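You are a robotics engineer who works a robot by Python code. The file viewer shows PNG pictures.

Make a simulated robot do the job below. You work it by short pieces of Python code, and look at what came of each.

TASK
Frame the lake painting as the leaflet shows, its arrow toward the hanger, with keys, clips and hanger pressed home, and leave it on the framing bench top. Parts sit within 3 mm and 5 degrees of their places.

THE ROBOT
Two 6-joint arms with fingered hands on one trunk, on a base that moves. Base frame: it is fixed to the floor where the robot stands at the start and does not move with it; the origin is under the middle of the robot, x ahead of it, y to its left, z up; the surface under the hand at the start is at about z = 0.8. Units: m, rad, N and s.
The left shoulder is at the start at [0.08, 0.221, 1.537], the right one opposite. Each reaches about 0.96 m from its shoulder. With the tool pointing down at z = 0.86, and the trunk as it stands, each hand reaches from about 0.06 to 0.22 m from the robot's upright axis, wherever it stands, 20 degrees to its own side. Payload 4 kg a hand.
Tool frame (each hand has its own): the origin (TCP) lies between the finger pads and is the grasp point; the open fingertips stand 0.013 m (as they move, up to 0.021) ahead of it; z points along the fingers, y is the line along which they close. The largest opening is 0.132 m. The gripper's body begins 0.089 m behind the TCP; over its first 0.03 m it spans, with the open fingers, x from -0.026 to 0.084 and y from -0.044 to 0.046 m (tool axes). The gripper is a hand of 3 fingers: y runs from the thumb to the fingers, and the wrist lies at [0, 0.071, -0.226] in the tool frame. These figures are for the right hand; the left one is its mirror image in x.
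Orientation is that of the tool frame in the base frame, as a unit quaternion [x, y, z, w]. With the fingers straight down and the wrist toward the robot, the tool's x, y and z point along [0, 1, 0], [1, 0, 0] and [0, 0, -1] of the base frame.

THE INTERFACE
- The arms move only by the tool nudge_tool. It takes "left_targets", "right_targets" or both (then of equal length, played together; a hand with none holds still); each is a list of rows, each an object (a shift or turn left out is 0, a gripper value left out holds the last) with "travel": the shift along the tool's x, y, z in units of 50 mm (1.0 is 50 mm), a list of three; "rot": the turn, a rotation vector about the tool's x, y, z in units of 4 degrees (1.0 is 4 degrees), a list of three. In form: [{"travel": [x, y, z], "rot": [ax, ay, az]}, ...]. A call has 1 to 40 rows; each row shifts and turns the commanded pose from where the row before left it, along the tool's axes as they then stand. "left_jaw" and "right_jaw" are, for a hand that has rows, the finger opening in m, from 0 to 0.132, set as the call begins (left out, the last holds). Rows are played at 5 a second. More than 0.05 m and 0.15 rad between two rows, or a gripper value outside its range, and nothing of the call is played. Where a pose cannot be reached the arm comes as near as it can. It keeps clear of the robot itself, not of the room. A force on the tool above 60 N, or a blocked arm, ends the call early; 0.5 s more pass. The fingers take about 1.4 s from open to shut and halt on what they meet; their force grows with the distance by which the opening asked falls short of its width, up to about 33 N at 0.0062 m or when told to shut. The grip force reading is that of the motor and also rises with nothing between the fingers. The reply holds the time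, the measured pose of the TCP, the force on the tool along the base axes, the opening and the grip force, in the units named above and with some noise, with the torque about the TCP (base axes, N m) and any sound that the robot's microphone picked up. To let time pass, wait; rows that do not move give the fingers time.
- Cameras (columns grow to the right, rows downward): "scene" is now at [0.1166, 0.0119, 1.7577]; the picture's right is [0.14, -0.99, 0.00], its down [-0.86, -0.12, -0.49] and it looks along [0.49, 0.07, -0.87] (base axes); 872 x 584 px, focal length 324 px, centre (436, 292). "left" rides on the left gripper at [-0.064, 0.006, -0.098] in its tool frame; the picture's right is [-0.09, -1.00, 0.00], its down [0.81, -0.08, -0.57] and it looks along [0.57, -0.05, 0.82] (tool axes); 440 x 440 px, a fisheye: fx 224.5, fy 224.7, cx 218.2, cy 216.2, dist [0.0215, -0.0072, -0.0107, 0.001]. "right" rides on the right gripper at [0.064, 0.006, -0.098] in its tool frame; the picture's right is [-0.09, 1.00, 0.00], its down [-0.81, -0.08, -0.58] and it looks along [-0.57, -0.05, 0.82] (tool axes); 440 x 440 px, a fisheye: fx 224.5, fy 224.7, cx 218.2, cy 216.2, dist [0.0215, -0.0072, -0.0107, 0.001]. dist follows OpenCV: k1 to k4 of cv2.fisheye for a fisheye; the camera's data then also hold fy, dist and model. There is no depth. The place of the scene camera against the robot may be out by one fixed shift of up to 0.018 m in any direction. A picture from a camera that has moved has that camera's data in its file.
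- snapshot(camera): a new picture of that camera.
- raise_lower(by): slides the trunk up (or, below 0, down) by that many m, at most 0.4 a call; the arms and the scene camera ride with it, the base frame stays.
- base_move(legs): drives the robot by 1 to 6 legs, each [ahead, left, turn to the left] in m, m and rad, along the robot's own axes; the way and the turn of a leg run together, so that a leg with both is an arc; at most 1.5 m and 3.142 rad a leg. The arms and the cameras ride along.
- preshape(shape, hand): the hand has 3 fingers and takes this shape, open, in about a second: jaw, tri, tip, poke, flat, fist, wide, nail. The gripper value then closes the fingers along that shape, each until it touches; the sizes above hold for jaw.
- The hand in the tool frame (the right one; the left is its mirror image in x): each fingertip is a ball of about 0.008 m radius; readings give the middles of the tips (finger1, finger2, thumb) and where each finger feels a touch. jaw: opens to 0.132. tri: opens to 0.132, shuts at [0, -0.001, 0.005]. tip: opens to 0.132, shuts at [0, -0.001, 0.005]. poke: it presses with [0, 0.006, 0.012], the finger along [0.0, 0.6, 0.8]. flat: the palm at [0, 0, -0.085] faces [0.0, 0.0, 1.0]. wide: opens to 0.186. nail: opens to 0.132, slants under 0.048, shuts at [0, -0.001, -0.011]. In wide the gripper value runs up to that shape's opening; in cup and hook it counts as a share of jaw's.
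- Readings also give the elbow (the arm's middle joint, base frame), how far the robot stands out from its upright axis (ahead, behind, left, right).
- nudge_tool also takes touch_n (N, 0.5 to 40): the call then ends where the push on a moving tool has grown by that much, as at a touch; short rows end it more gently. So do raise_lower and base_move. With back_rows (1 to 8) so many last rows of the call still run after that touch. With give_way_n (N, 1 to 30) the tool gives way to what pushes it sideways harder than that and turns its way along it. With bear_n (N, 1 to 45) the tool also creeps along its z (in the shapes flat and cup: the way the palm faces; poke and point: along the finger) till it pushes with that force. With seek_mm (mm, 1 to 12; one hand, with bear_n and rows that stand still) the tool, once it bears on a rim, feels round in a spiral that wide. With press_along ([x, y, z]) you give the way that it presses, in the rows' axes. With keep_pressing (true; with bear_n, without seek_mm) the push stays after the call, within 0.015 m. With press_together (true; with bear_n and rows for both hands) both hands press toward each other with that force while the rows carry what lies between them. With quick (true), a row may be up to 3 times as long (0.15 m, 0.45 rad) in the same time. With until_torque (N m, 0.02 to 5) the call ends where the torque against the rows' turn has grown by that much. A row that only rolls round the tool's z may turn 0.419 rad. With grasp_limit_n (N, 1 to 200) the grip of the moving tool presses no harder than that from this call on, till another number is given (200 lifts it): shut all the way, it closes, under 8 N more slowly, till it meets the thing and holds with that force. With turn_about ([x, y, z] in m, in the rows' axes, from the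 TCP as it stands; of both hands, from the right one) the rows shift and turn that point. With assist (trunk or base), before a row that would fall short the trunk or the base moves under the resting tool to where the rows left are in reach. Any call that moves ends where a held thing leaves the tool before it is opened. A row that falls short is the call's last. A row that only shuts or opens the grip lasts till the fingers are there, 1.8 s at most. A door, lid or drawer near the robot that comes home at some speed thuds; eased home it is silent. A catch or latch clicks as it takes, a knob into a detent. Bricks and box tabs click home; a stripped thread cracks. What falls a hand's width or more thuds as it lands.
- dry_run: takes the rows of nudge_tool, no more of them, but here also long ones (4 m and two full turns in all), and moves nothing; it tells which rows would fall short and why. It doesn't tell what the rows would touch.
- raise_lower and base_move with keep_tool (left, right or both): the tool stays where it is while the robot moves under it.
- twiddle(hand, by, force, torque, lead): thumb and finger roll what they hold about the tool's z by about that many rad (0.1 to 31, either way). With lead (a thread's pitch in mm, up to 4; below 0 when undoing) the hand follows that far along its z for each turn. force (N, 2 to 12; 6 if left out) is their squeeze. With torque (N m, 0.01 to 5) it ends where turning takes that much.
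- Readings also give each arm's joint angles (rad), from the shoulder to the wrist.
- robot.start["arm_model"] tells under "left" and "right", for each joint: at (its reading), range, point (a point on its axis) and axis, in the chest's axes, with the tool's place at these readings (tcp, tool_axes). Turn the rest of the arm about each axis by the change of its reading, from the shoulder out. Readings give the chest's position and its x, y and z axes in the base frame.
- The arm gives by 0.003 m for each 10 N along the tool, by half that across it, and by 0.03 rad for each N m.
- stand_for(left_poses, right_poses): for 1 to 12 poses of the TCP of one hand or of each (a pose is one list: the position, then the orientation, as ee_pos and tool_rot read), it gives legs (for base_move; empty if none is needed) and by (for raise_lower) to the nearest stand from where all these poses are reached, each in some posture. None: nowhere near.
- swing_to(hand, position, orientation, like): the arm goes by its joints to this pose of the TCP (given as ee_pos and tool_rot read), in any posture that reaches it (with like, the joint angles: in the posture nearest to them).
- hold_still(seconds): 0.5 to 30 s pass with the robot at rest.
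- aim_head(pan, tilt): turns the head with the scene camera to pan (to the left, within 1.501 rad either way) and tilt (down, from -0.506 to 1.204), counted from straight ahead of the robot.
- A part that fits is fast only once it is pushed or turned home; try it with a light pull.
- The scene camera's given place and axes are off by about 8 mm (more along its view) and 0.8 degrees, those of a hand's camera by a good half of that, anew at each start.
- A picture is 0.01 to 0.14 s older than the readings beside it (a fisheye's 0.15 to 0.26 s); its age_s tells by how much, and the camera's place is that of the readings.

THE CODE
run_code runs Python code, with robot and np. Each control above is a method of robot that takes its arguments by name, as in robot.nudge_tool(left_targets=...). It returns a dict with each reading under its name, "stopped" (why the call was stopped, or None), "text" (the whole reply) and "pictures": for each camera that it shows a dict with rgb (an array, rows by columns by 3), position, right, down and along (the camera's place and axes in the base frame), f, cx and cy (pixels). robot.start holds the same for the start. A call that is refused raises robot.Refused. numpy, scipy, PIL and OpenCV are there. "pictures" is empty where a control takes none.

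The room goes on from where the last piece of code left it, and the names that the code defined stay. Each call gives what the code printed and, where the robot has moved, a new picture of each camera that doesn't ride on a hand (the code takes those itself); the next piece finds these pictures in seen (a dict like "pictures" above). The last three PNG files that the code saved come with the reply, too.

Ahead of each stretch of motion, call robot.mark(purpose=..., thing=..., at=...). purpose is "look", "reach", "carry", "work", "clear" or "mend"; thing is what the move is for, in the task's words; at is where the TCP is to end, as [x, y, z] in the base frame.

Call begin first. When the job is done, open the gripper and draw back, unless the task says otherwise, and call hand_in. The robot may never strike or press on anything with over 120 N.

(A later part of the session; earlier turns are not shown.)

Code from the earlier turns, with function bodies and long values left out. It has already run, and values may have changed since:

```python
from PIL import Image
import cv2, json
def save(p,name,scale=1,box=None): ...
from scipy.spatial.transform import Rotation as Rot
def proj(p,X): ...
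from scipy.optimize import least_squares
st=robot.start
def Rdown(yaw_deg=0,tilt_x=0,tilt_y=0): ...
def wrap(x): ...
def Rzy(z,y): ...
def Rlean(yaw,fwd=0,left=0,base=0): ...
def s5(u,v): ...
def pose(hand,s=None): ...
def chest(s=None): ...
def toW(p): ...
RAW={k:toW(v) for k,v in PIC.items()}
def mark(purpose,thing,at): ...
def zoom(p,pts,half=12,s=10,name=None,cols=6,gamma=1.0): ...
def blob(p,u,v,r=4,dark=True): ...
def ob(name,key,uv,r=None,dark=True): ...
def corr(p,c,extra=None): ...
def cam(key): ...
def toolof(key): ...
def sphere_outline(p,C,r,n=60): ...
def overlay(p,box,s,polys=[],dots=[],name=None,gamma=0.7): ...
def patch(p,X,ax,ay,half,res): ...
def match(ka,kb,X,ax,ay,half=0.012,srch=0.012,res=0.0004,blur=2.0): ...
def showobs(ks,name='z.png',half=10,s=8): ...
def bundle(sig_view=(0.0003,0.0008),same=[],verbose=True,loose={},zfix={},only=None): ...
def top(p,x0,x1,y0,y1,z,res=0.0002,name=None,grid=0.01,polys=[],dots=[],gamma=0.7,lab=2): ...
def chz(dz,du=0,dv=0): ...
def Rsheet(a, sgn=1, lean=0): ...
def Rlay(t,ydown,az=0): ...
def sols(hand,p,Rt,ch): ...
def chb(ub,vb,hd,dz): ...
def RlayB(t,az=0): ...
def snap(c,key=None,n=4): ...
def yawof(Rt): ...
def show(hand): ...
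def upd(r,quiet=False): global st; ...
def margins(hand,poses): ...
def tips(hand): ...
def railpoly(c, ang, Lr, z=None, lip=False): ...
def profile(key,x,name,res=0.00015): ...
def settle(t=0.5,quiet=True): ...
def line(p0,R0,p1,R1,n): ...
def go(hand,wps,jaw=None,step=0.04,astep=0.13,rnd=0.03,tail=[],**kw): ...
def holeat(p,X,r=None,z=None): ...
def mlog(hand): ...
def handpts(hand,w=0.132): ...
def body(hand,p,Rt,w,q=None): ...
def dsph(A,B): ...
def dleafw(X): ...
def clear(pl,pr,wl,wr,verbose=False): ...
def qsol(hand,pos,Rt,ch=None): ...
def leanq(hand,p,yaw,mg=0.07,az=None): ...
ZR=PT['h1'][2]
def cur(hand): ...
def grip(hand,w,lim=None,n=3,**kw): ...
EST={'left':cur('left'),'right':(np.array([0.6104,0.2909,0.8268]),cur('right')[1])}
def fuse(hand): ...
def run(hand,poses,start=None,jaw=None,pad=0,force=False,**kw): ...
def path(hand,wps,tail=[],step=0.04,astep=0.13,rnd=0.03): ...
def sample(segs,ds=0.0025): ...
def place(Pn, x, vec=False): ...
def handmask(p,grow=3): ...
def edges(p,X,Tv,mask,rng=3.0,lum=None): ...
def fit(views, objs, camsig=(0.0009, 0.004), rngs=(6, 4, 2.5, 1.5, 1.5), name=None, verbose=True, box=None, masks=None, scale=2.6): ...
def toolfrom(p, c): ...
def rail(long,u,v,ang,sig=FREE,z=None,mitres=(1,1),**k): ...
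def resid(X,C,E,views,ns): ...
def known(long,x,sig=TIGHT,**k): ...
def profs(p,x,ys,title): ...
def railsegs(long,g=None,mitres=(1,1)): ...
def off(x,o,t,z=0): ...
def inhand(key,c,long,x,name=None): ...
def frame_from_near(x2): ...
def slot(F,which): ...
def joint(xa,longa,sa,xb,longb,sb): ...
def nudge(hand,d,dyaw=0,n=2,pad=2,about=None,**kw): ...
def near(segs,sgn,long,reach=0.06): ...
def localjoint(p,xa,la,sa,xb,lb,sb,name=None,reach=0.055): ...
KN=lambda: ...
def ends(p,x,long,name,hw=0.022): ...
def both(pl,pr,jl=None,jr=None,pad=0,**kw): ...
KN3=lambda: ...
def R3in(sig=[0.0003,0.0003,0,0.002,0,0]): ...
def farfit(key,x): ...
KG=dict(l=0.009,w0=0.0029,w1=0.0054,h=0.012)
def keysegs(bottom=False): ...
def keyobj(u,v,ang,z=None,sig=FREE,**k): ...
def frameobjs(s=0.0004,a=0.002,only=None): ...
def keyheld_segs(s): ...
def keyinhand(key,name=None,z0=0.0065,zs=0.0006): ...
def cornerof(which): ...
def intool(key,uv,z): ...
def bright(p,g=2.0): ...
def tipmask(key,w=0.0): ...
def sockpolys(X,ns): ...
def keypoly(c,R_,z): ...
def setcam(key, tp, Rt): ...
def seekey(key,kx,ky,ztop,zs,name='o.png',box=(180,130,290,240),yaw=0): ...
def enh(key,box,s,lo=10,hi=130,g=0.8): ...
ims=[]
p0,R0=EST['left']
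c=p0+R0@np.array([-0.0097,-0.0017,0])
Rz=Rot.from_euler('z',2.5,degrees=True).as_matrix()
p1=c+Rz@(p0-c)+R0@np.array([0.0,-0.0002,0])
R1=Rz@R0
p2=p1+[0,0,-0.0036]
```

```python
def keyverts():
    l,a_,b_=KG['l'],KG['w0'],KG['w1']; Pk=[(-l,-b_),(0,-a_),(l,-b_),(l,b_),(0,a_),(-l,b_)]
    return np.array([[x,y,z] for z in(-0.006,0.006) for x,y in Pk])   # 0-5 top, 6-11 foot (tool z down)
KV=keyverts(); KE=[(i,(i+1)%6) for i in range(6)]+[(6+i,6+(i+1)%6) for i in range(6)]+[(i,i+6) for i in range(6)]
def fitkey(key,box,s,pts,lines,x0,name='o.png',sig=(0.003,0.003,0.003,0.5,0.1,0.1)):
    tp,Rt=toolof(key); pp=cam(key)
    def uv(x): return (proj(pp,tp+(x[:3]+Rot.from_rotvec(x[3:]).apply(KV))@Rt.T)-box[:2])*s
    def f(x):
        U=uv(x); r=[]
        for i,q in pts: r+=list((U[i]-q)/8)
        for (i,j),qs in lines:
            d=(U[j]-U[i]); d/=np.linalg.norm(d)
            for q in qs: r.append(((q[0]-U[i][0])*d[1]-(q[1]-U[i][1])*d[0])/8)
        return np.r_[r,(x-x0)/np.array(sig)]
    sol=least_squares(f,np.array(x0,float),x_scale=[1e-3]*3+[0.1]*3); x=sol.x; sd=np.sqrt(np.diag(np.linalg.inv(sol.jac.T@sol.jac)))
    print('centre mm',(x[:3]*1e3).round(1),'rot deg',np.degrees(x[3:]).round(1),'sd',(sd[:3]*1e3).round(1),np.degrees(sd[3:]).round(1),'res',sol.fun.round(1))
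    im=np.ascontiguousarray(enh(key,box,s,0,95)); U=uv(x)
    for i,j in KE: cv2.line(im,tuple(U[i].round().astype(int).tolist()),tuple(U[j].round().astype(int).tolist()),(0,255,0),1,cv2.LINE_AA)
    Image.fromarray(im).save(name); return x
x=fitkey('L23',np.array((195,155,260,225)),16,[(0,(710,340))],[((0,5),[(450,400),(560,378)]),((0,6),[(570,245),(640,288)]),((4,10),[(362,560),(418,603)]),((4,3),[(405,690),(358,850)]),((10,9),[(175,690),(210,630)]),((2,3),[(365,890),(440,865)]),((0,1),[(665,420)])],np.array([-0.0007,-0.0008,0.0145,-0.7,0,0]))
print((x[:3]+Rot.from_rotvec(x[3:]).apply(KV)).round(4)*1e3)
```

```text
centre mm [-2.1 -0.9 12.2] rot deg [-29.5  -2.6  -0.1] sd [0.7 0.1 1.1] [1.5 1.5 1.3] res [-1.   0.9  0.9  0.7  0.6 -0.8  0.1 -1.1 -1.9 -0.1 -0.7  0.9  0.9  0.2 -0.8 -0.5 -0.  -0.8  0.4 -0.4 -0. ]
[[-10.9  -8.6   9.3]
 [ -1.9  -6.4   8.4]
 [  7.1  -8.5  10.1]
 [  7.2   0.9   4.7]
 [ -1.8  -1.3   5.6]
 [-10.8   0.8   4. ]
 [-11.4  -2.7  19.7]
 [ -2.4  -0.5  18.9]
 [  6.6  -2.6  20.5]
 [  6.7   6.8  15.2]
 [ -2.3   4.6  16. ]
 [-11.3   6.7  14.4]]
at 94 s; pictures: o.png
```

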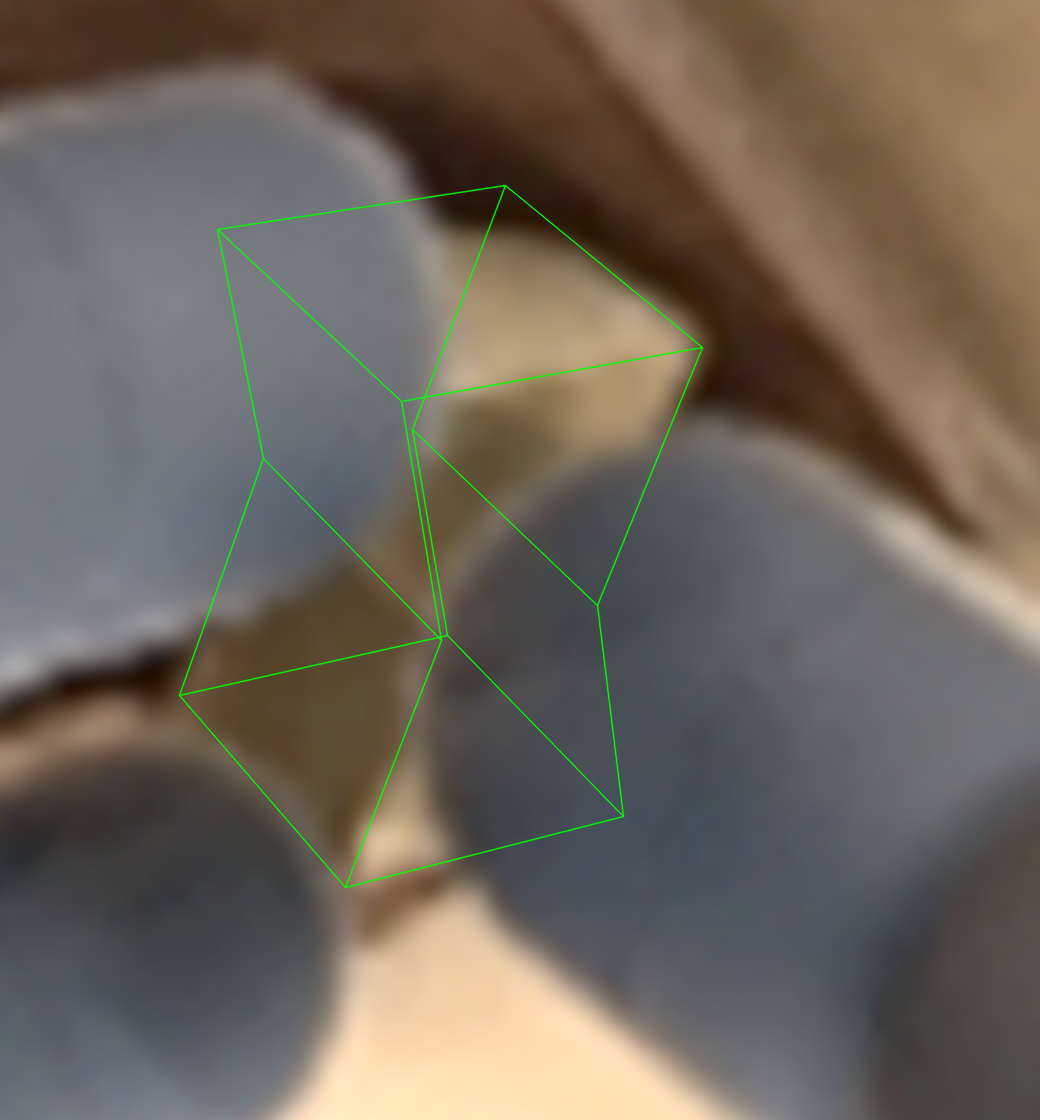

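```python
def planept(key,uv,z): return intool(key,uv,z)*1e3
def edgeline(key,p0,p1,n=12,w=5,mode='dark'):
    im=cv2.GaussianBlur(cam(key)['rgb'].astype(np.float32).mean(2),(0,0),0.6); p0,p1=np.array(p0,float),np.array(p1,float); d=(p1-p0)/np.linalg.norm(p1-p0); nn=np.array([-d[1],d[0]]); out=[]
    from scipy.ndimage import map_coordinates
    for t in np.linspace(0,1,n):
        s=np.arange(-w,w+0.01,0.1); Q=p0+(p1-p0)*t+s[:,None]*nn; v=map_coordinates(im,[Q[:,1],Q[:,0]],order=3)
        i=np.argmin(v) if mode=='dark' else np.argmax(np.abs(np.gradient(v)))
        out.append(Q[i])
    return np.array(out)
for k,hz in (('L20',0.0355),('L21',0.0213),('L22',0.018),('L23',0.018)):
    hc={'L20':(127,79),'L21':(119,78),'L22':(118.5,78),'L23':(119,73)}[k]
    im=cam(k)['rgb'].astype(float).mean(2); y0,x0=int(hc[1]),int(hc[0]); sub=im[y0-10:y0+11,x0-10:x0+11]; wgt=np.clip((np.median(sub)+sub.min())/2-sub,0,None); Y,X_=np.mgrid[y0-10:y0+11,x0-10:x0+11]; c=np.array([(X_*wgt).sum(),(Y*wgt).sum()])/wgt.sum()
    hp=planept(k,c,hz)
    t,R_=toolof(k); yw=yawof(R_)
    # socket centre relative to R3's hole in W: (+78.9,-0.85+0.45)
    sc=hp+Rdown(yw).T@np.array([78.9,-0.4,0])
    print(k,c.round(2),hp.round(2),'yaw %.2f'%yw,'socket in tool',sc.round(2))
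ims=[]
for k,hz in (('L20',0.0355),('L22',0.018),('L23',0.018)):
    tp,Rt=toolof(k); pp=cam(k); res=0.0001
    xs=np.arange(-0.035,0.02,res); ys=np.arange(0.02,-0.03,-res); Xg,Yg=np.meshgrid(xs,ys,indexing='ij')
    uv=proj(pp,tp+np.stack([Xg,Yg,np.full_like(Xg,hz)],-1)@Rt.T).astype(np.float32)
    im=cv2.remap(pp['rgb'],uv[...,0],uv[...,1],cv2.INTER_CUBIC); im=np.ascontiguousarray((255*np.clip(im/110.,0,1)**0.8).astype(np.uint8))
    for i in range(0,im.shape[0],50):
        for j in range(0,im.shape[1],50): cv2.circle(im,(j,i),1,(0,255,255),-1)
    cv2.circle(im,(200,350),3,(255,0,0),-1); ims.append(im)
Image.fromarray(np.hstack(ims)).save('o.png')
```

```text
L20 [127.03  79.36] [-55.52  56.35  35.5 ] yaw -135.69 socket in tool [-0.12  0.17 35.5 ]
L21 [118.39  78.78] [-56.45  55.43  21.3 ] yaw -135.38 socket in tool [-0.75 -0.45 21.3 ]
L22 [118.37  77.96] [-56.91  53.99  18.  ] yaw -135.40 socket in tool [-1.23 -1.92 18.  ]
L23 [118.57  72.93] [-59.48  53.87  18.  ] yaw -133.02 socket in tool [-1.52  0.33 18.  ]
at 94 s; pictures: o.png
```

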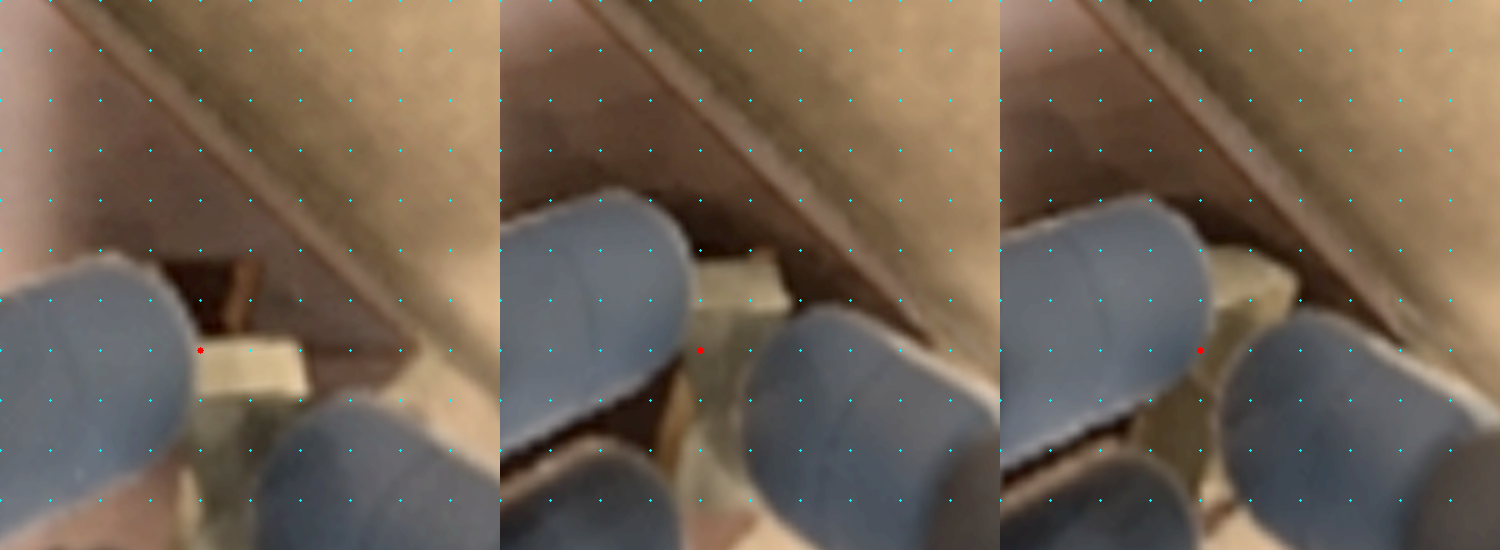

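```python
mark('mend','key',[0.6495,0.4125,0.841])
p0,R0=EST['left']; R1=Rot.from_euler('z',-1.0,degrees=True).as_matrix()@R0; p1=p0+R0@np.array([0,0.003,0.0003])
r=run('left',line(p0,R0,p1,R1,5),pad=3)
p=snap('left','L24',10)
def holetool(k,hc,hz):
    im=cam(k)['rgb'].astype(float).mean(2); c=np.array(hc,float)
    for it in range(3):
        y0,x0=int(round(c[1])),int(round(c[0])); sub=im[y0-10:y0+11,x0-10:x0+11]; wgt=np.clip((np.median(sub)+sub.min())/2-sub,0,None); Y,X_=np.mgrid[y0-10:y0+11,x0-10:x0+11]; c=np.array([(X_*wgt).sum(),(Y*wgt).sum()])/wgt.sum()
    return c,planept(k,c,hz)
c,hp=holetool('L24',(121,76),0.018); yw=yawof(toolof('L24')[1]); print(c,yw,hp+Rdown(yw).T@np.array([78.9,-0.4,0]))
Image.fromarray(np.hstack([enh('L23',(200,155,260,225),13,0,90),enh('L24',(200,155,260,225),13,0,90)])).save('o.png')
print(st['left_mean force'],tips('left'))
```

```text
t 96.2 stopped None rows 8 margin 0.668
  | left_touch: [[-0.0086, 0.001, 0.0076], [0.0091, 0.0023, 0.0081], [0.0006, -0.0043, 0.0087]]
left pos [0.6501 0.4127 0.8414] yaw -133.58 z [-0.0036  0.0017 -1.    ] F [1.6 1.4 1.3] T [ 0.02 -0.02  0.  ] w 0.001 g 4.2 q [-0.16  0.03  1.48 -0.62 -1.15 -2.02]
   fused [0.65   0.413  0.8415] err mm [-0.6  0.1  0.2] deg [ 0.08 -0.04  0.44]
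[121.1891  72.6797] -133.63783135119448 [-2.1057 -1.6938 18.    ]
[1.04, 1.1, 2.99] [[-0.0121  0.0063  0.0042]
 [ 0.0117  0.0061  0.0047]
 [ 0.0002 -0.0064  0.0032]]
at 96 s; pictures: scene, o.png
```

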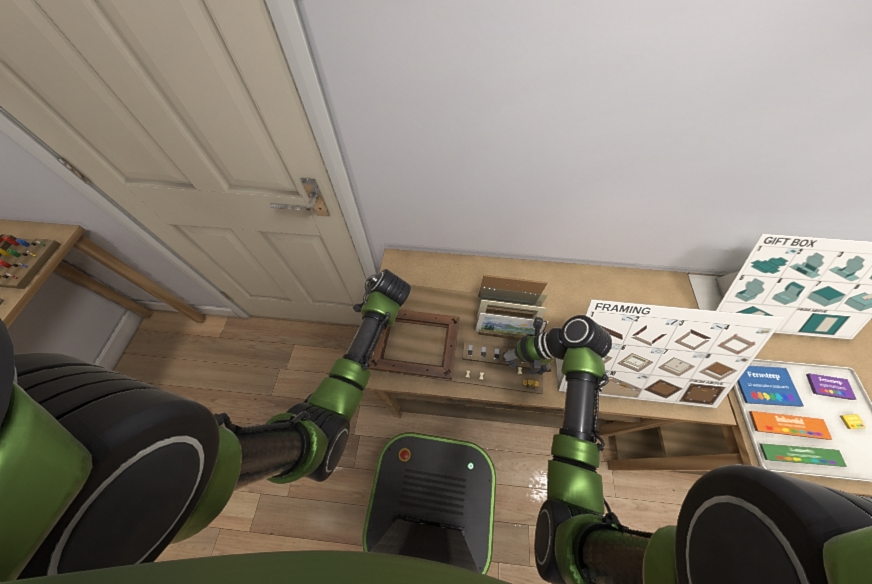

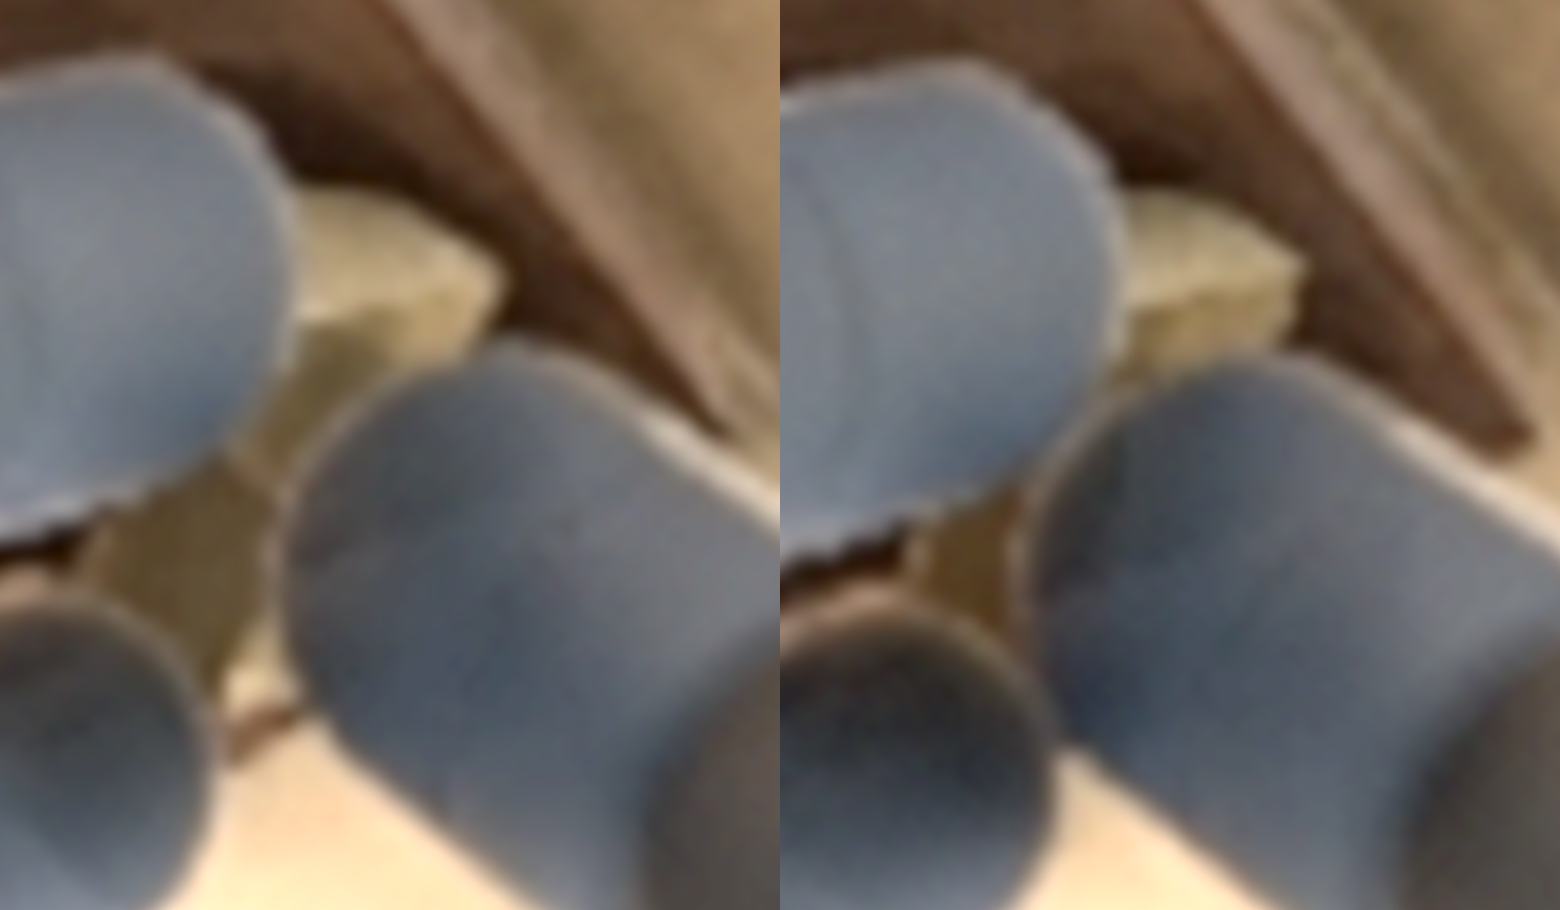

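```python
p0,R0=EST['left']; p1=p0+R0@np.array([0,0.0015,-0.002])
r=run('left',line(p0,R0,p1,R0,2),pad=0)
r=grip('left',0.02,n=3)
p=snap('left','L25',10)
c,hp=holetool('L25',(123,74),0.0198); yw=yawof(toolof('L25')[1]); print(c,yw,hp+Rdown(yw).T@np.array([78.9,-0.4,0]))
Image.fromarray(enh('L25',(190,150,265,225),14,0,110)).save('o.png')
```

```text
t 97.2 stopped None rows 2 margin 0.678
  | left_touch: [[-0.0104, -0.0002, 0.0084], [0.0087, 0.0013, 0.008], [-0.0008, -0.0053, 0.0113]]
left pos [0.6489 0.4106 0.8423] yaw -133.58 z [-0.0045 -0.0001 -1.    ] F [0.8 0.2 0.8] T [ 0.04 -0.02  0.03] w 0.0005 g 4.0 q [-0.16  0.02  1.49 -0.62 -1.15 -2.02]
   fused [0.6492 0.4121 0.843 ] err mm [-0.3  0.3 -0.3] deg [-0.04  0.01  0.07]
t 98.7 stopped None
left pos [0.649  0.4106 0.8423] yaw -133.58 z [-0.0045 -0.0001 -1.    ] F [ 0.2  0.5 -0.8] T [-0.   -0.01 -0.02] w 0.0211 g 0.1 q [-0.16  0.02  1.49 -0.62 -1.15 -2.02]
   tips [[-0.0117, 0.018, 0.0044], [0.0121, 0.0183, 0.0055], [-0.0003, -0.0191, 0.0043]]
[123.5986  71.5747] -133.4980642460438 [-2.4644 -2.0839 19.8   ]
at 99 s; pictures: scene, o.png
```

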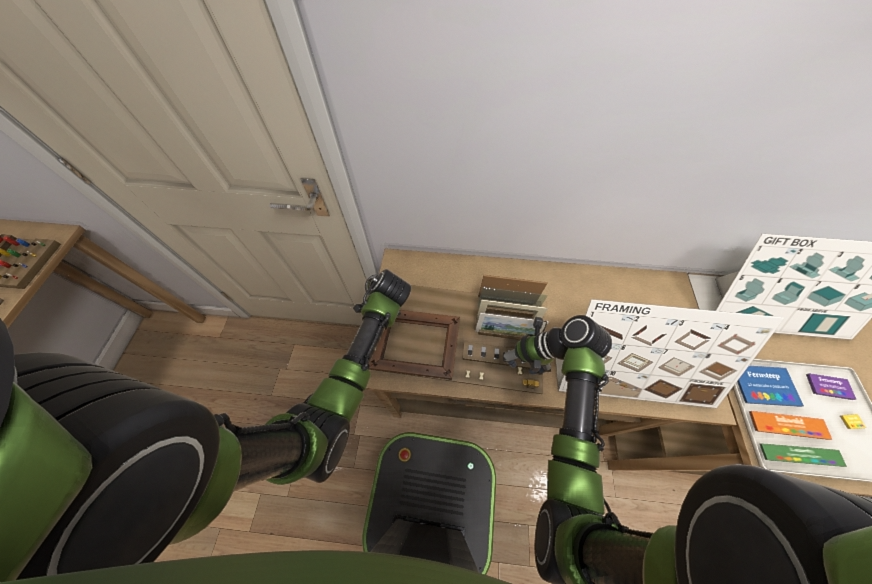

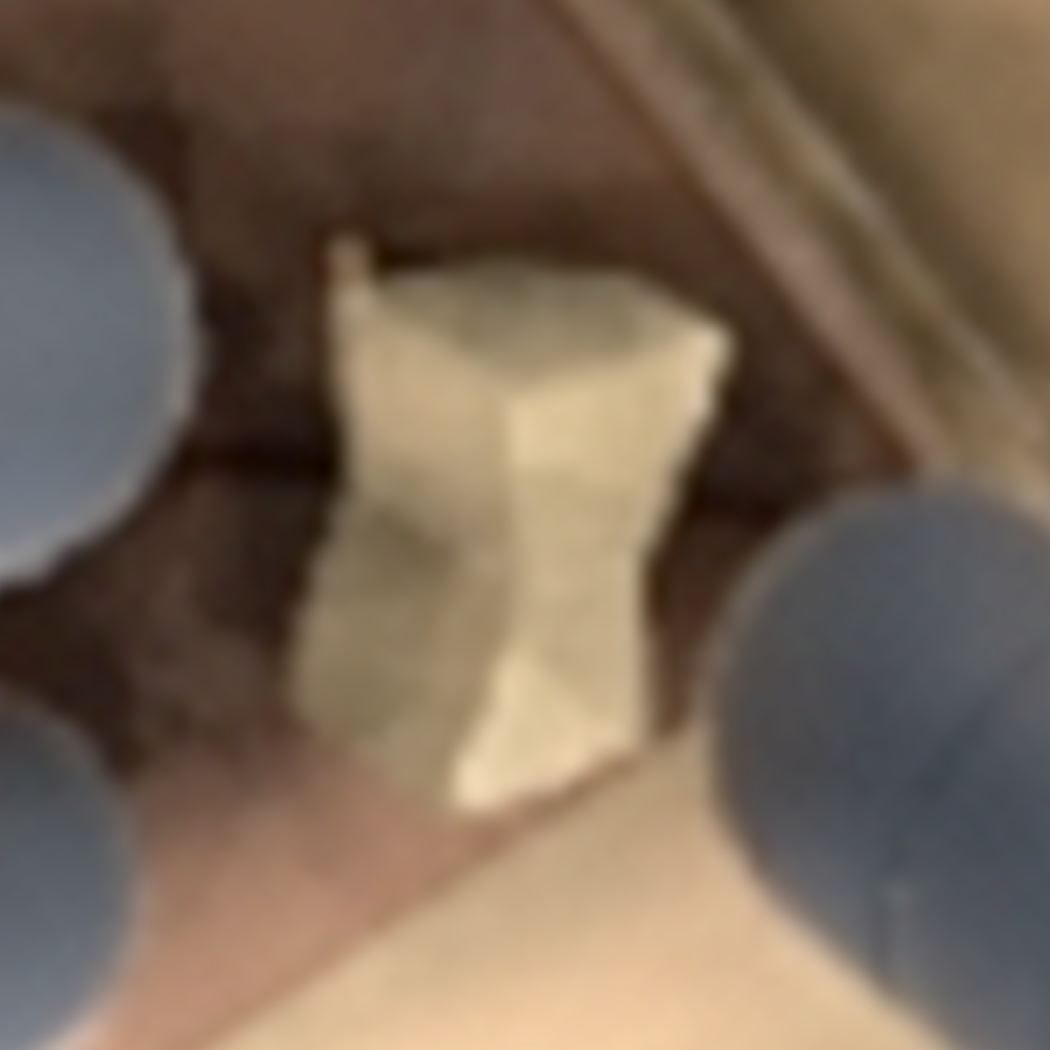

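```python
x=fitkey('L25',np.array((190,150,265,225)),14,[(0,(735,335)),(5,(512,398)),(4,(515,655)),(1,(645,555)),(2,(655,738)),(3,(452,815))],[((11,5),[(400,320),(450,357)]),((0,6),[(640,278)]),((9,3),[(330,735)])],np.array([-0.002,-0.003,0.0165,-0.6,0,0]),sig=(0.003,0.003,0.001,0.5,0.1,0.1))
print((x[:3]+Rot.from_rotvec(x[3:]).apply(KV)).round(4)*1e3)
for q in [(330,238),(200,452),(330,465),(690,500),(780,515)]: print(q,planept('L25',(190+q[0]/14,150+q[1]/14),0.0195).round(1))
```

```text
centre mm [-1.6 -2.6 15.2] rot deg [-39.3  -3.    0.8] sd [0.5 0.2 0.8] [1.6 1.3 0.8] res [-0.3  1.   0.1  1.   1.9 -6.3 -0.   1.4 -0.2  0.4 -0.6  0.8  1.1  0.7 -0.8 -0.9  0.1  0.1 -1.3 -0.2 -0.5  0.1]
[[-10.3 -10.8  13.6]
 [ -1.3  -8.6  12.4]
 [  7.6 -10.3  14.3]
 [  7.7  -2.    7.5]
 [ -1.3  -4.2   8.7]
 [-10.3  -2.5   6.7]
 [-11.   -3.3  22.8]
 [ -2.   -1.1  21.6]
 [  7.   -2.7  23.6]
 [  7.1   5.6  16.8]
 [ -1.9   3.4  18. ]
 [-10.9   5.1  16. ]]
(330, 238) [-10.6   4.2  19.5]
(200, 452) [-1.   8.6 19.5]
(330, 465) [-0.9  3.4 19.5]
(690, 500) [ -0.6 -11.   19.5]
(780, 515) [ -0.3 -14.7  19.5]
at 99 s; pictures: o.png
```

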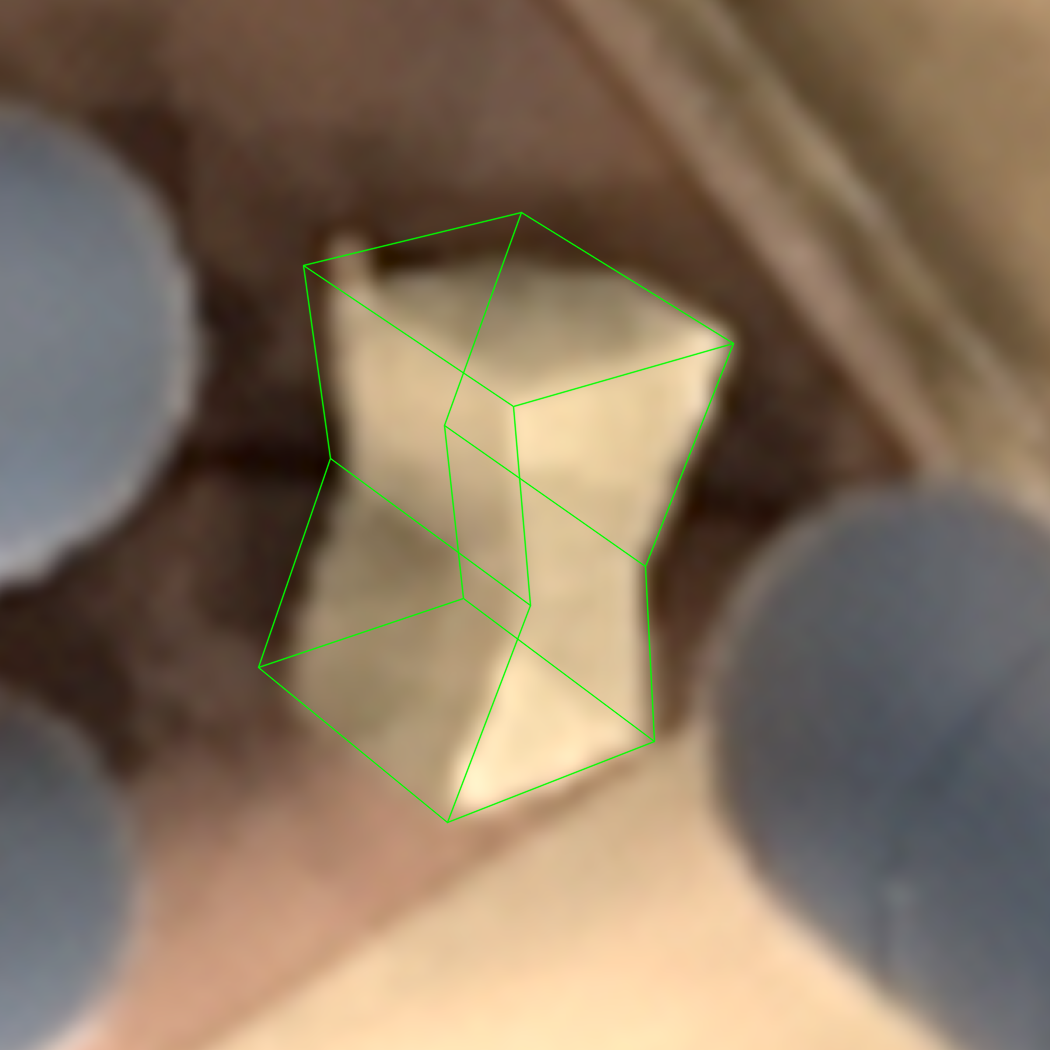

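```python
p0,R0=EST['left']; T=lambda d:(p0+R0@(np.array(d)*1e-3),R0)
ps=[T((-0.6,1.5,1.8)),T((-1.1,3,3)),T((-1.1,4,3)),T((-1.1,5,2.4)),T((-1.1,6,1.7)),T((-1.1,7,1.1)),T((-1.1,8,0.6))]
r=run('left',ps,pad=3)
p=snap('left','L26',10)
c,hp=holetool('L26',(130,76),0.019); yw=yawof(toolof('L26')[1]); print(c,yw,hp+Rdown(yw).T@np.array([78.9,-0.4,0]))
Image.fromarray(enh('L26',(200,150,275,225),14,0,110)).save('o.png'); print(st['left_mean force'])
```

```text
t 101.6 stopped None rows 10 margin 0.68
  | left_touch: [-, -, [-0.0001, -0.0145, 0.0096]]
left pos [0.6417 0.4065 0.8425] yaw -133.58 z [-0.0045 -0.0001 -1.    ] F [-0.1  0.   0.7] T [0.01 0.02 0.02] w 0.0215 g 0.1 q [-0.18  0.01  1.5  -0.63 -1.16 -2.  ]
   fused [0.6417 0.4063 0.8425] err mm [-1.5 -0.4 -0.3] deg [-0.01  0.   -0.02]
[139.2958  72.53  ] -133.5560158768762 [ -1.4683 -10.6709  19.    ]
[0.18, 0.2, 0.67]
at 102 s; pictures: scene, o.png
```

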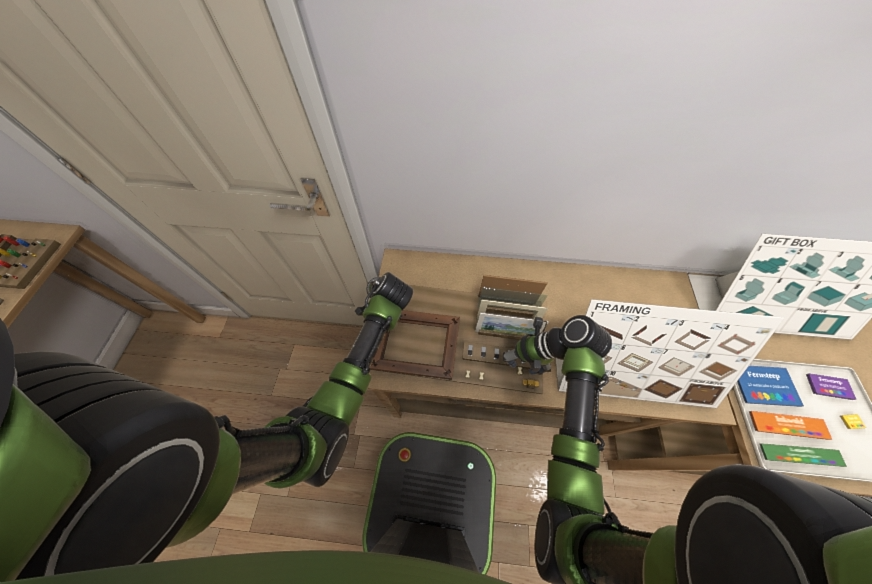

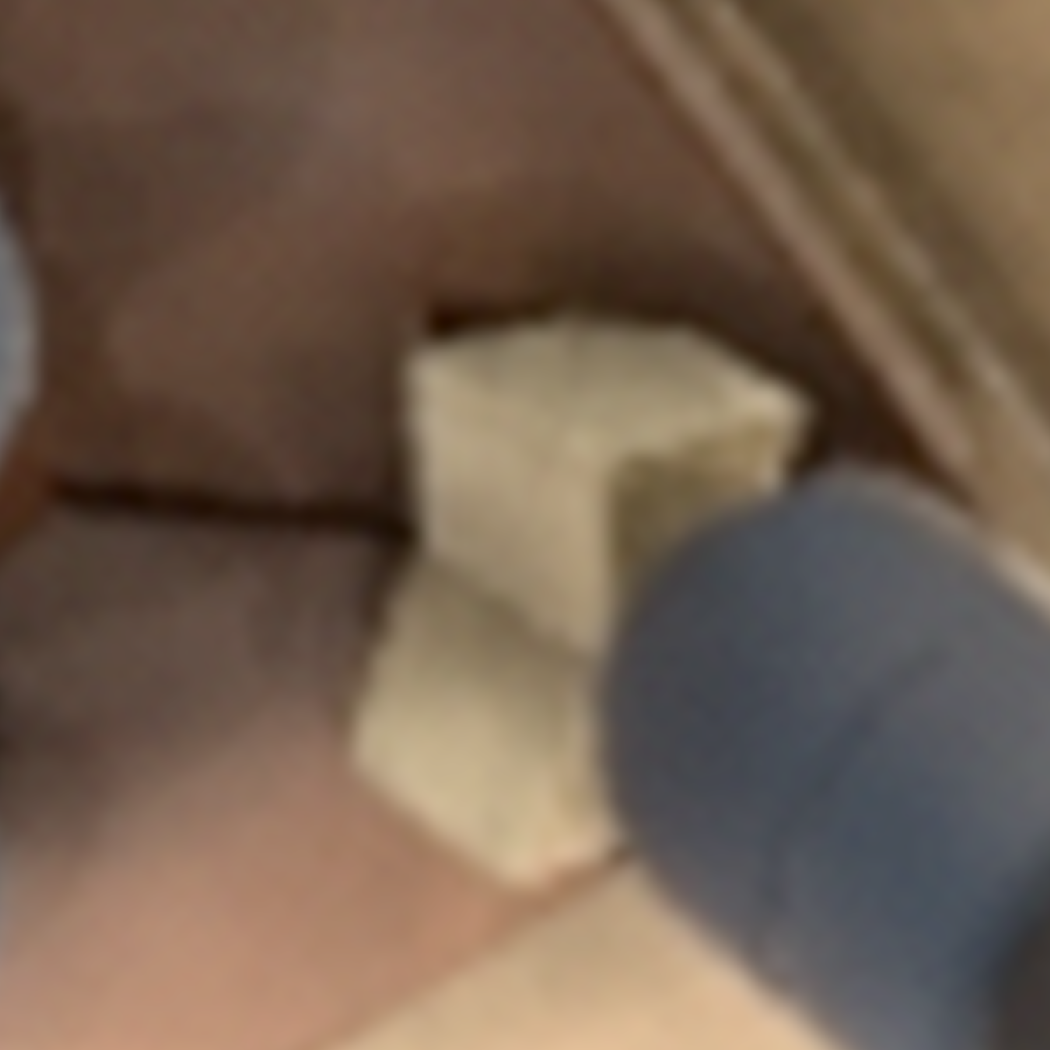

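```python
x=fitkey('L26',np.array((200,150,275,225)),14,[(0,(815,408)),(5,(612,458)),(3,(530,895))],[((11,5),[(420,355)]),((0,6),[(700,332)]),((9,3),[(360,765),(450,840)]),((10,4),[(430,560),(590,655)]),((3,2),[(620,840)])],np.array([-0.001,-0.0105,0.0145,-0.5,0,0]),sig=(0.003,0.003,0.001,0.5,0.1,0.1))
print((x[:3]+Rot.from_rotvec(x[3:]).apply(KV)).round(4)*1e3)
for q in [(425,312),(60,490),(400,525),(690,325)]: print(q,planept('L26',(200+q[0]/14,150+q[1]/14),0.019).round(1))
```

```text
centre mm [ -0.4 -10.8  13.6] rot deg [-40.7  -0.3   1.8] sd [0.5 0.3 0.8] [1.9 1.5 1.1] res [-0.7 -0.4  0.   0.8 -0.3 -0.9 -0.2 -1.5  0.4 -0.8 -1.2 -0.4  1.   0.2 -0.1 -0.9 -0.4 -0.   0.3]
[[ -9.1 -19.1  12.6]
 [ -0.2 -17.   10.9]
 [  8.9 -18.6  12.5]
 [  8.6 -10.4   5.5]
 [ -0.3 -12.6   7.1]
 [ -9.4 -10.9   5.6]
 [ -9.3 -11.3  21.7]
 [ -0.4  -9.1  20. ]
 [  8.7 -10.8  21.6]
 [  8.4  -2.6  14.6]
 [ -0.5  -4.7  16.2]
 [ -9.6  -3.1  14.7]]
(425, 312) [-8.5 -5.1 19. ]
(60, 490) [ 0.4  8.5 19. ]
(400, 525) [ 0.8 -5.1 19. ]
(690, 325) [ -9.  -15.4  19. ]
at 102 s; pictures: o.png
```

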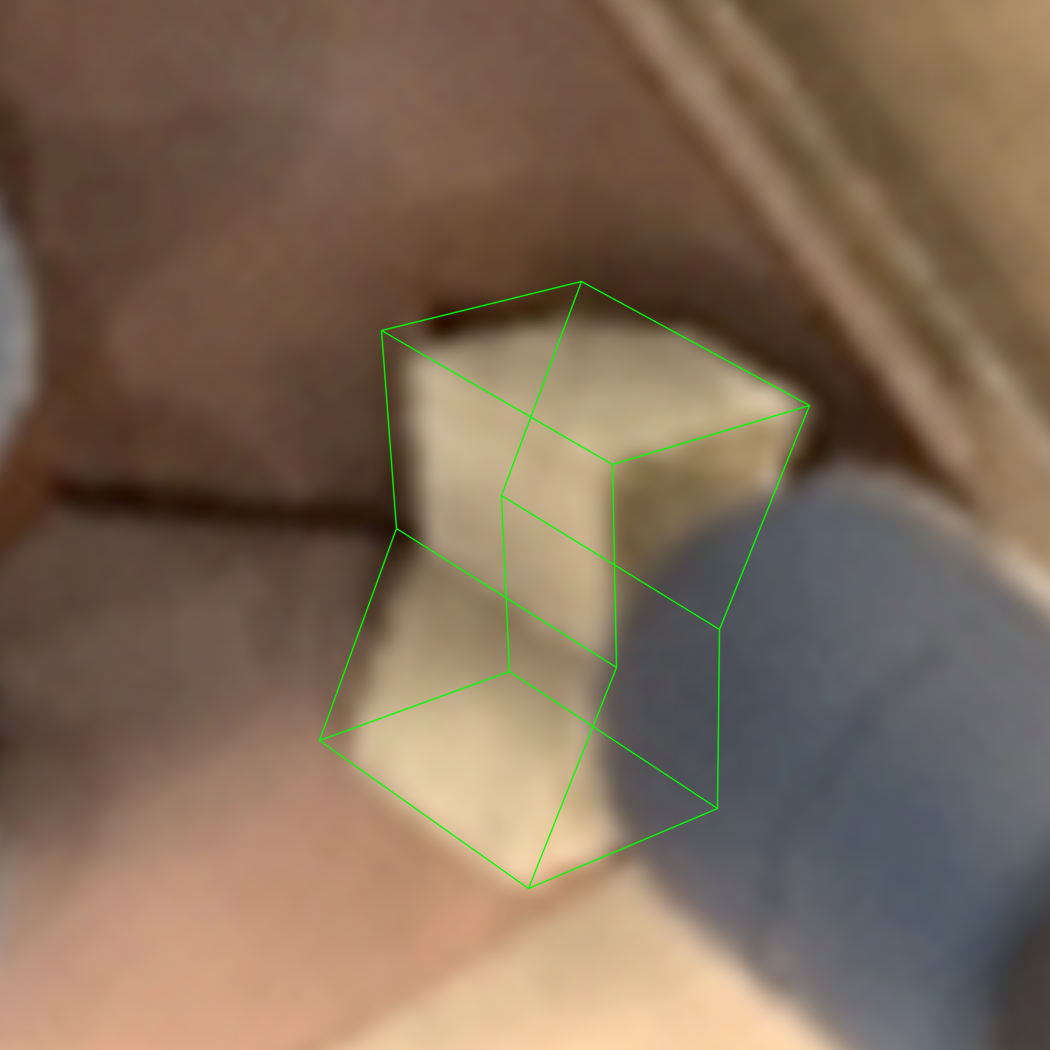

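```python
p0,R0=EST['left']; T=lambda d:(p0+R0@(np.array(d)*1e-3),R0)
ps=[T((0,1,-0.4)),T((0,2,-0.95)),T((0,3,-1.5)),T((0,4,-2.0))]
r=run('left',ps,pad=3)
p=snap('left','L27',10)
c,hp=holetool('L27',(146,73),0.021); yw=yawof(toolof('L27')[1]); print(c,yw,hp+Rdown(yw).T@np.array([78.9,-0.4,0]))
Image.fromarray(enh('L27',(200,150,275,225),14,0,110)).save('o.png'); print(st['left_mean force'])
```

```text
t 103.1 stopped None rows 7 margin 0.702
  | left_touch: [-, -, [0.001, -0.0163, 0.011]]
left pos [0.6393 0.4032 0.8438] yaw -133.58 z [-0.0045 -0.0001 -1.    ] F [-0.1  0.4  1.2] T [ 0.03 -0.01 -0.02] w 0.0203 g 0.1 q [-0.19  0.    1.52 -0.63 -1.17 -2.  ]
   fused [0.6393 0.4037 0.8444] err mm [-1.1 -0.1 -0.4] deg [-0.    0.05 -0.03]
[147.6379  71.4632] -133.6112901088149 [ -1.8883 -14.3123  21.    ]
[0.55, 0.73, 1.11]
at 103 s; pictures: scene, o.png
```

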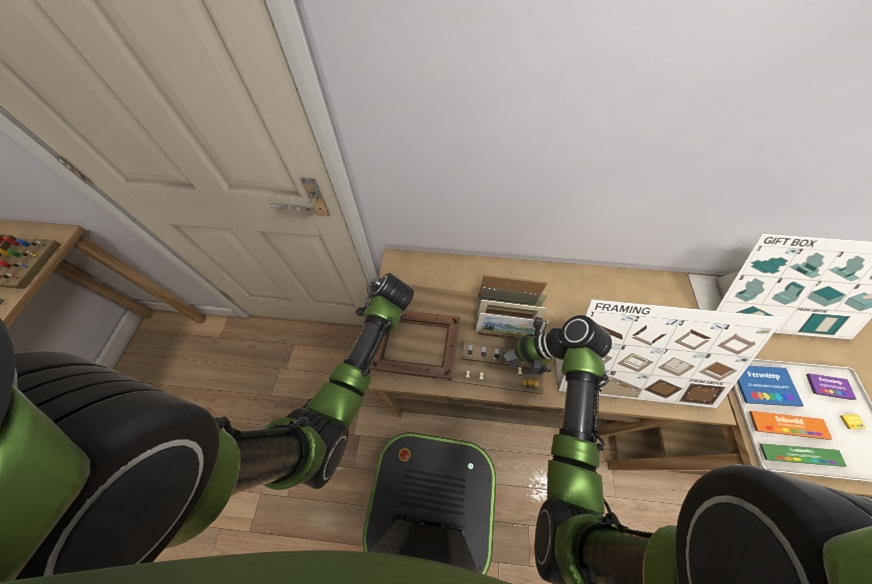

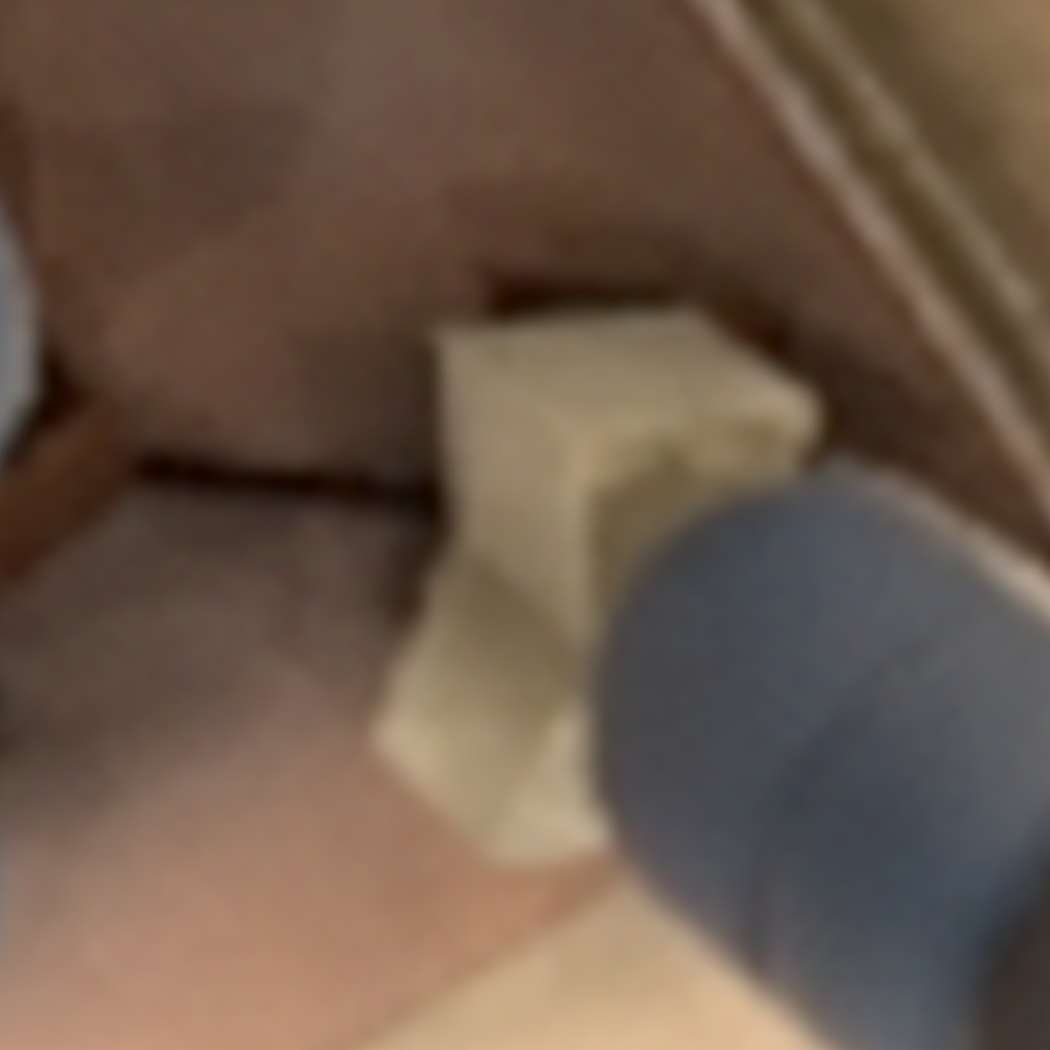

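```python
def setKV(hh,l=0.009,a_=0.0029,b_=0.0054):
    global KV
    Pk=[(-l,-b_),(0,-a_),(l,-b_),(l,b_),(0,a_),(-l,b_)]; KV=np.array([[x,y,z] for z in(-hh/2,hh/2) for x,y in Pk])
for hh in (0.012,0.011,0.009,0.010):
    setKV(hh)
    x=fitkey('L27',np.array((200,150,275,225)),14,[(0,(828,408)),(5,(585,440)),(3,(495,868)),(11,(438,328)),(6,(695,310)),(9,(370,738)),(10,(455,540))],[((10,4),[(560,640)]),((3,2),[(600,852)])],np.array([-0.001,-0.013,0.015,-0.4,0,0]),sig=(0.003,0.003,0.001,0.5,0.1,0.1))
print((x[:3]+Rot.from_rotvec(x[3:]).apply(KV)).round(4)*1e3)
for q in [(492,283),(140,465),(430,500),(785,318)]: print(q,planept('L27',(200+q[0]/14,150+q[1]/14),0.0205).round(1))
```

```text
centre mm [  0.7 -12.5  15. ] rot deg [-21.2   5.7   2.7] sd [0.4 0.2 0.8] [1.2 1.1 0.9] res [ 0.3  2.4 -1.2 -1.   0.7  0.7 -0.3 -1.2 -2.2  0.8  0.7 -0.6  0.8 -1.4 -1.7  1.5  0.6  0.2  0.   0.1  1.   0.5]
centre mm [  0.4 -12.4  14.5] rot deg [-23.6   3.7   2.8] sd [0.4 0.2 0.8] [1.2 1.2 0.9] res [-0.1  2.  -0.9 -0.5  0.4  0.4  0.1 -0.8 -2.1  0.6  0.5 -0.4  0.8 -1.2 -1.6  0.8  0.5  0.2 -0.5 -0.   0.6  0.5]
centre mm [ -0.4 -12.1  13.1] rot deg [-28.4  -0.    3. ] sd [0.4 0.2 0.8] [1.4 1.3 1. ] res [-1.   0.9 -0.5  0.2 -0.5 -0.4  1.4  0.6 -1.6  0.3  0.4  0.5  1.2 -0.3 -1.4 -1.1  0.2  0.3 -1.9 -0.2 -0.   0.5]
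centre mm [  0.  -12.2  13.8] rot deg [-26.    1.7   2.9] sd [0.4 0.2 0.8] [1.3 1.2 0.9] res [-0.5  1.6 -0.6 -0.1  0.   0.   0.7 -0.2 -1.9  0.4  0.4 -0.   0.9 -0.8 -1.5 -0.   0.3  0.3 -1.2 -0.1  0.3  0.5]
[[ -8.8 -19.7  12.1]
 [  0.1 -17.   10.6]
 [  9.2 -18.9  11.4]
 [  8.6  -9.2   6.6]
 [ -0.2 -11.8   8.1]
 [ -9.4 -10.    7.4]
 [ -8.6 -15.3  21.1]
 [  0.3 -12.6  19.6]
 [  9.4 -14.5  20.3]
 [  8.8  -4.8  15.6]
 [ -0.1  -7.4  17.1]
 [ -9.2  -5.6  16.3]]
(492, 283) [-9.4 -7.7 20.5]
(140, 465) [-0.2  5.4 20.5]
(430, 500) [ 0.4 -6.4 20.5]
(785, 318) [ -9.1 -19.3  20.5]
at 103 s; pictures: o.png
```

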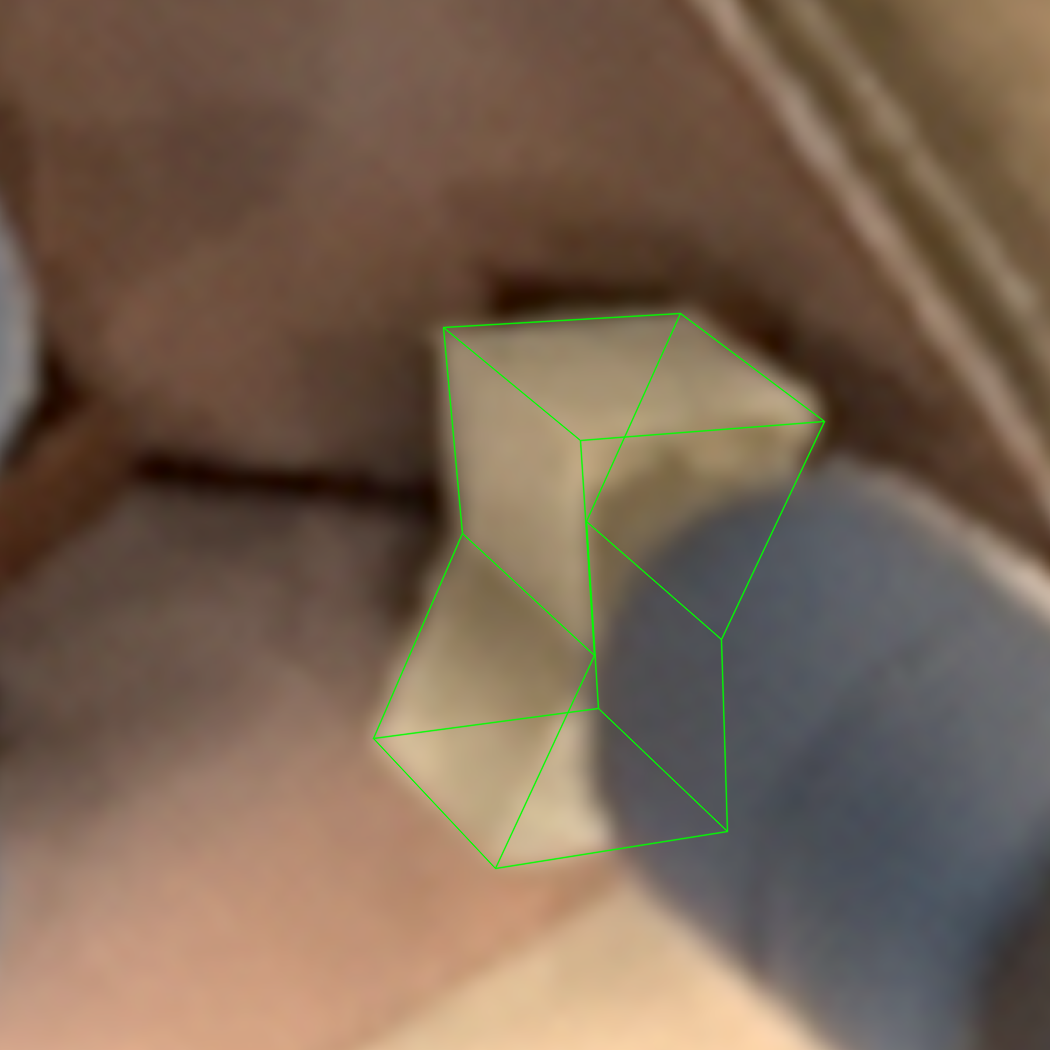

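```python
p0,R0=EST['left']; T=lambda d:(p0+R0@(np.array(d)*1e-3),R0)
ps=[T((0,1,-0.4)),T((0,2,-0.75)),T((0,3,-1.0)),T((0,4,-1.15)),T((0,5,-1.2)),T((0,6,-1.2))]
r=run('left',ps,pad=3)
p=snap('left','L28',10)
c,hp=holetool('L28',(158,72),0.022); yw=yawof(toolof('L28')[1]); print(c,yw,hp+Rdown(yw).T@np.array([78.9,-0.4,0]))
Image.fromarray(enh('L28',(200,150,275,225),14,0,110)).save('o.png'); print(st['left_mean force'])
```

```text
t 105.0 stopped None rows 9 margin 0.716
  | left_touch: [-, -, [-0.0002, -0.0154, 0.011]]
left pos [0.6343 0.3979 0.8468] yaw -133.58 z [-0.0045 -0.0001 -1.    ] F [1.  0.6 1.7] T [ 0.01 -0.04  0.01] w 0.0205 g 0.0 q [-0.2  -0.01  1.53 -0.63 -1.18 -1.99]
   fused [0.6349 0.3984 0.8461] err mm [-1.3 -1.1  0.1] deg [-0.02 -0.01  0.07]
[161.4992  71.6818] -133.46950428589327 [ -1.4686 -20.859   22.    ]
[0.18, 0.4, 2.38]
at 105 s; pictures: scene, o.png
```

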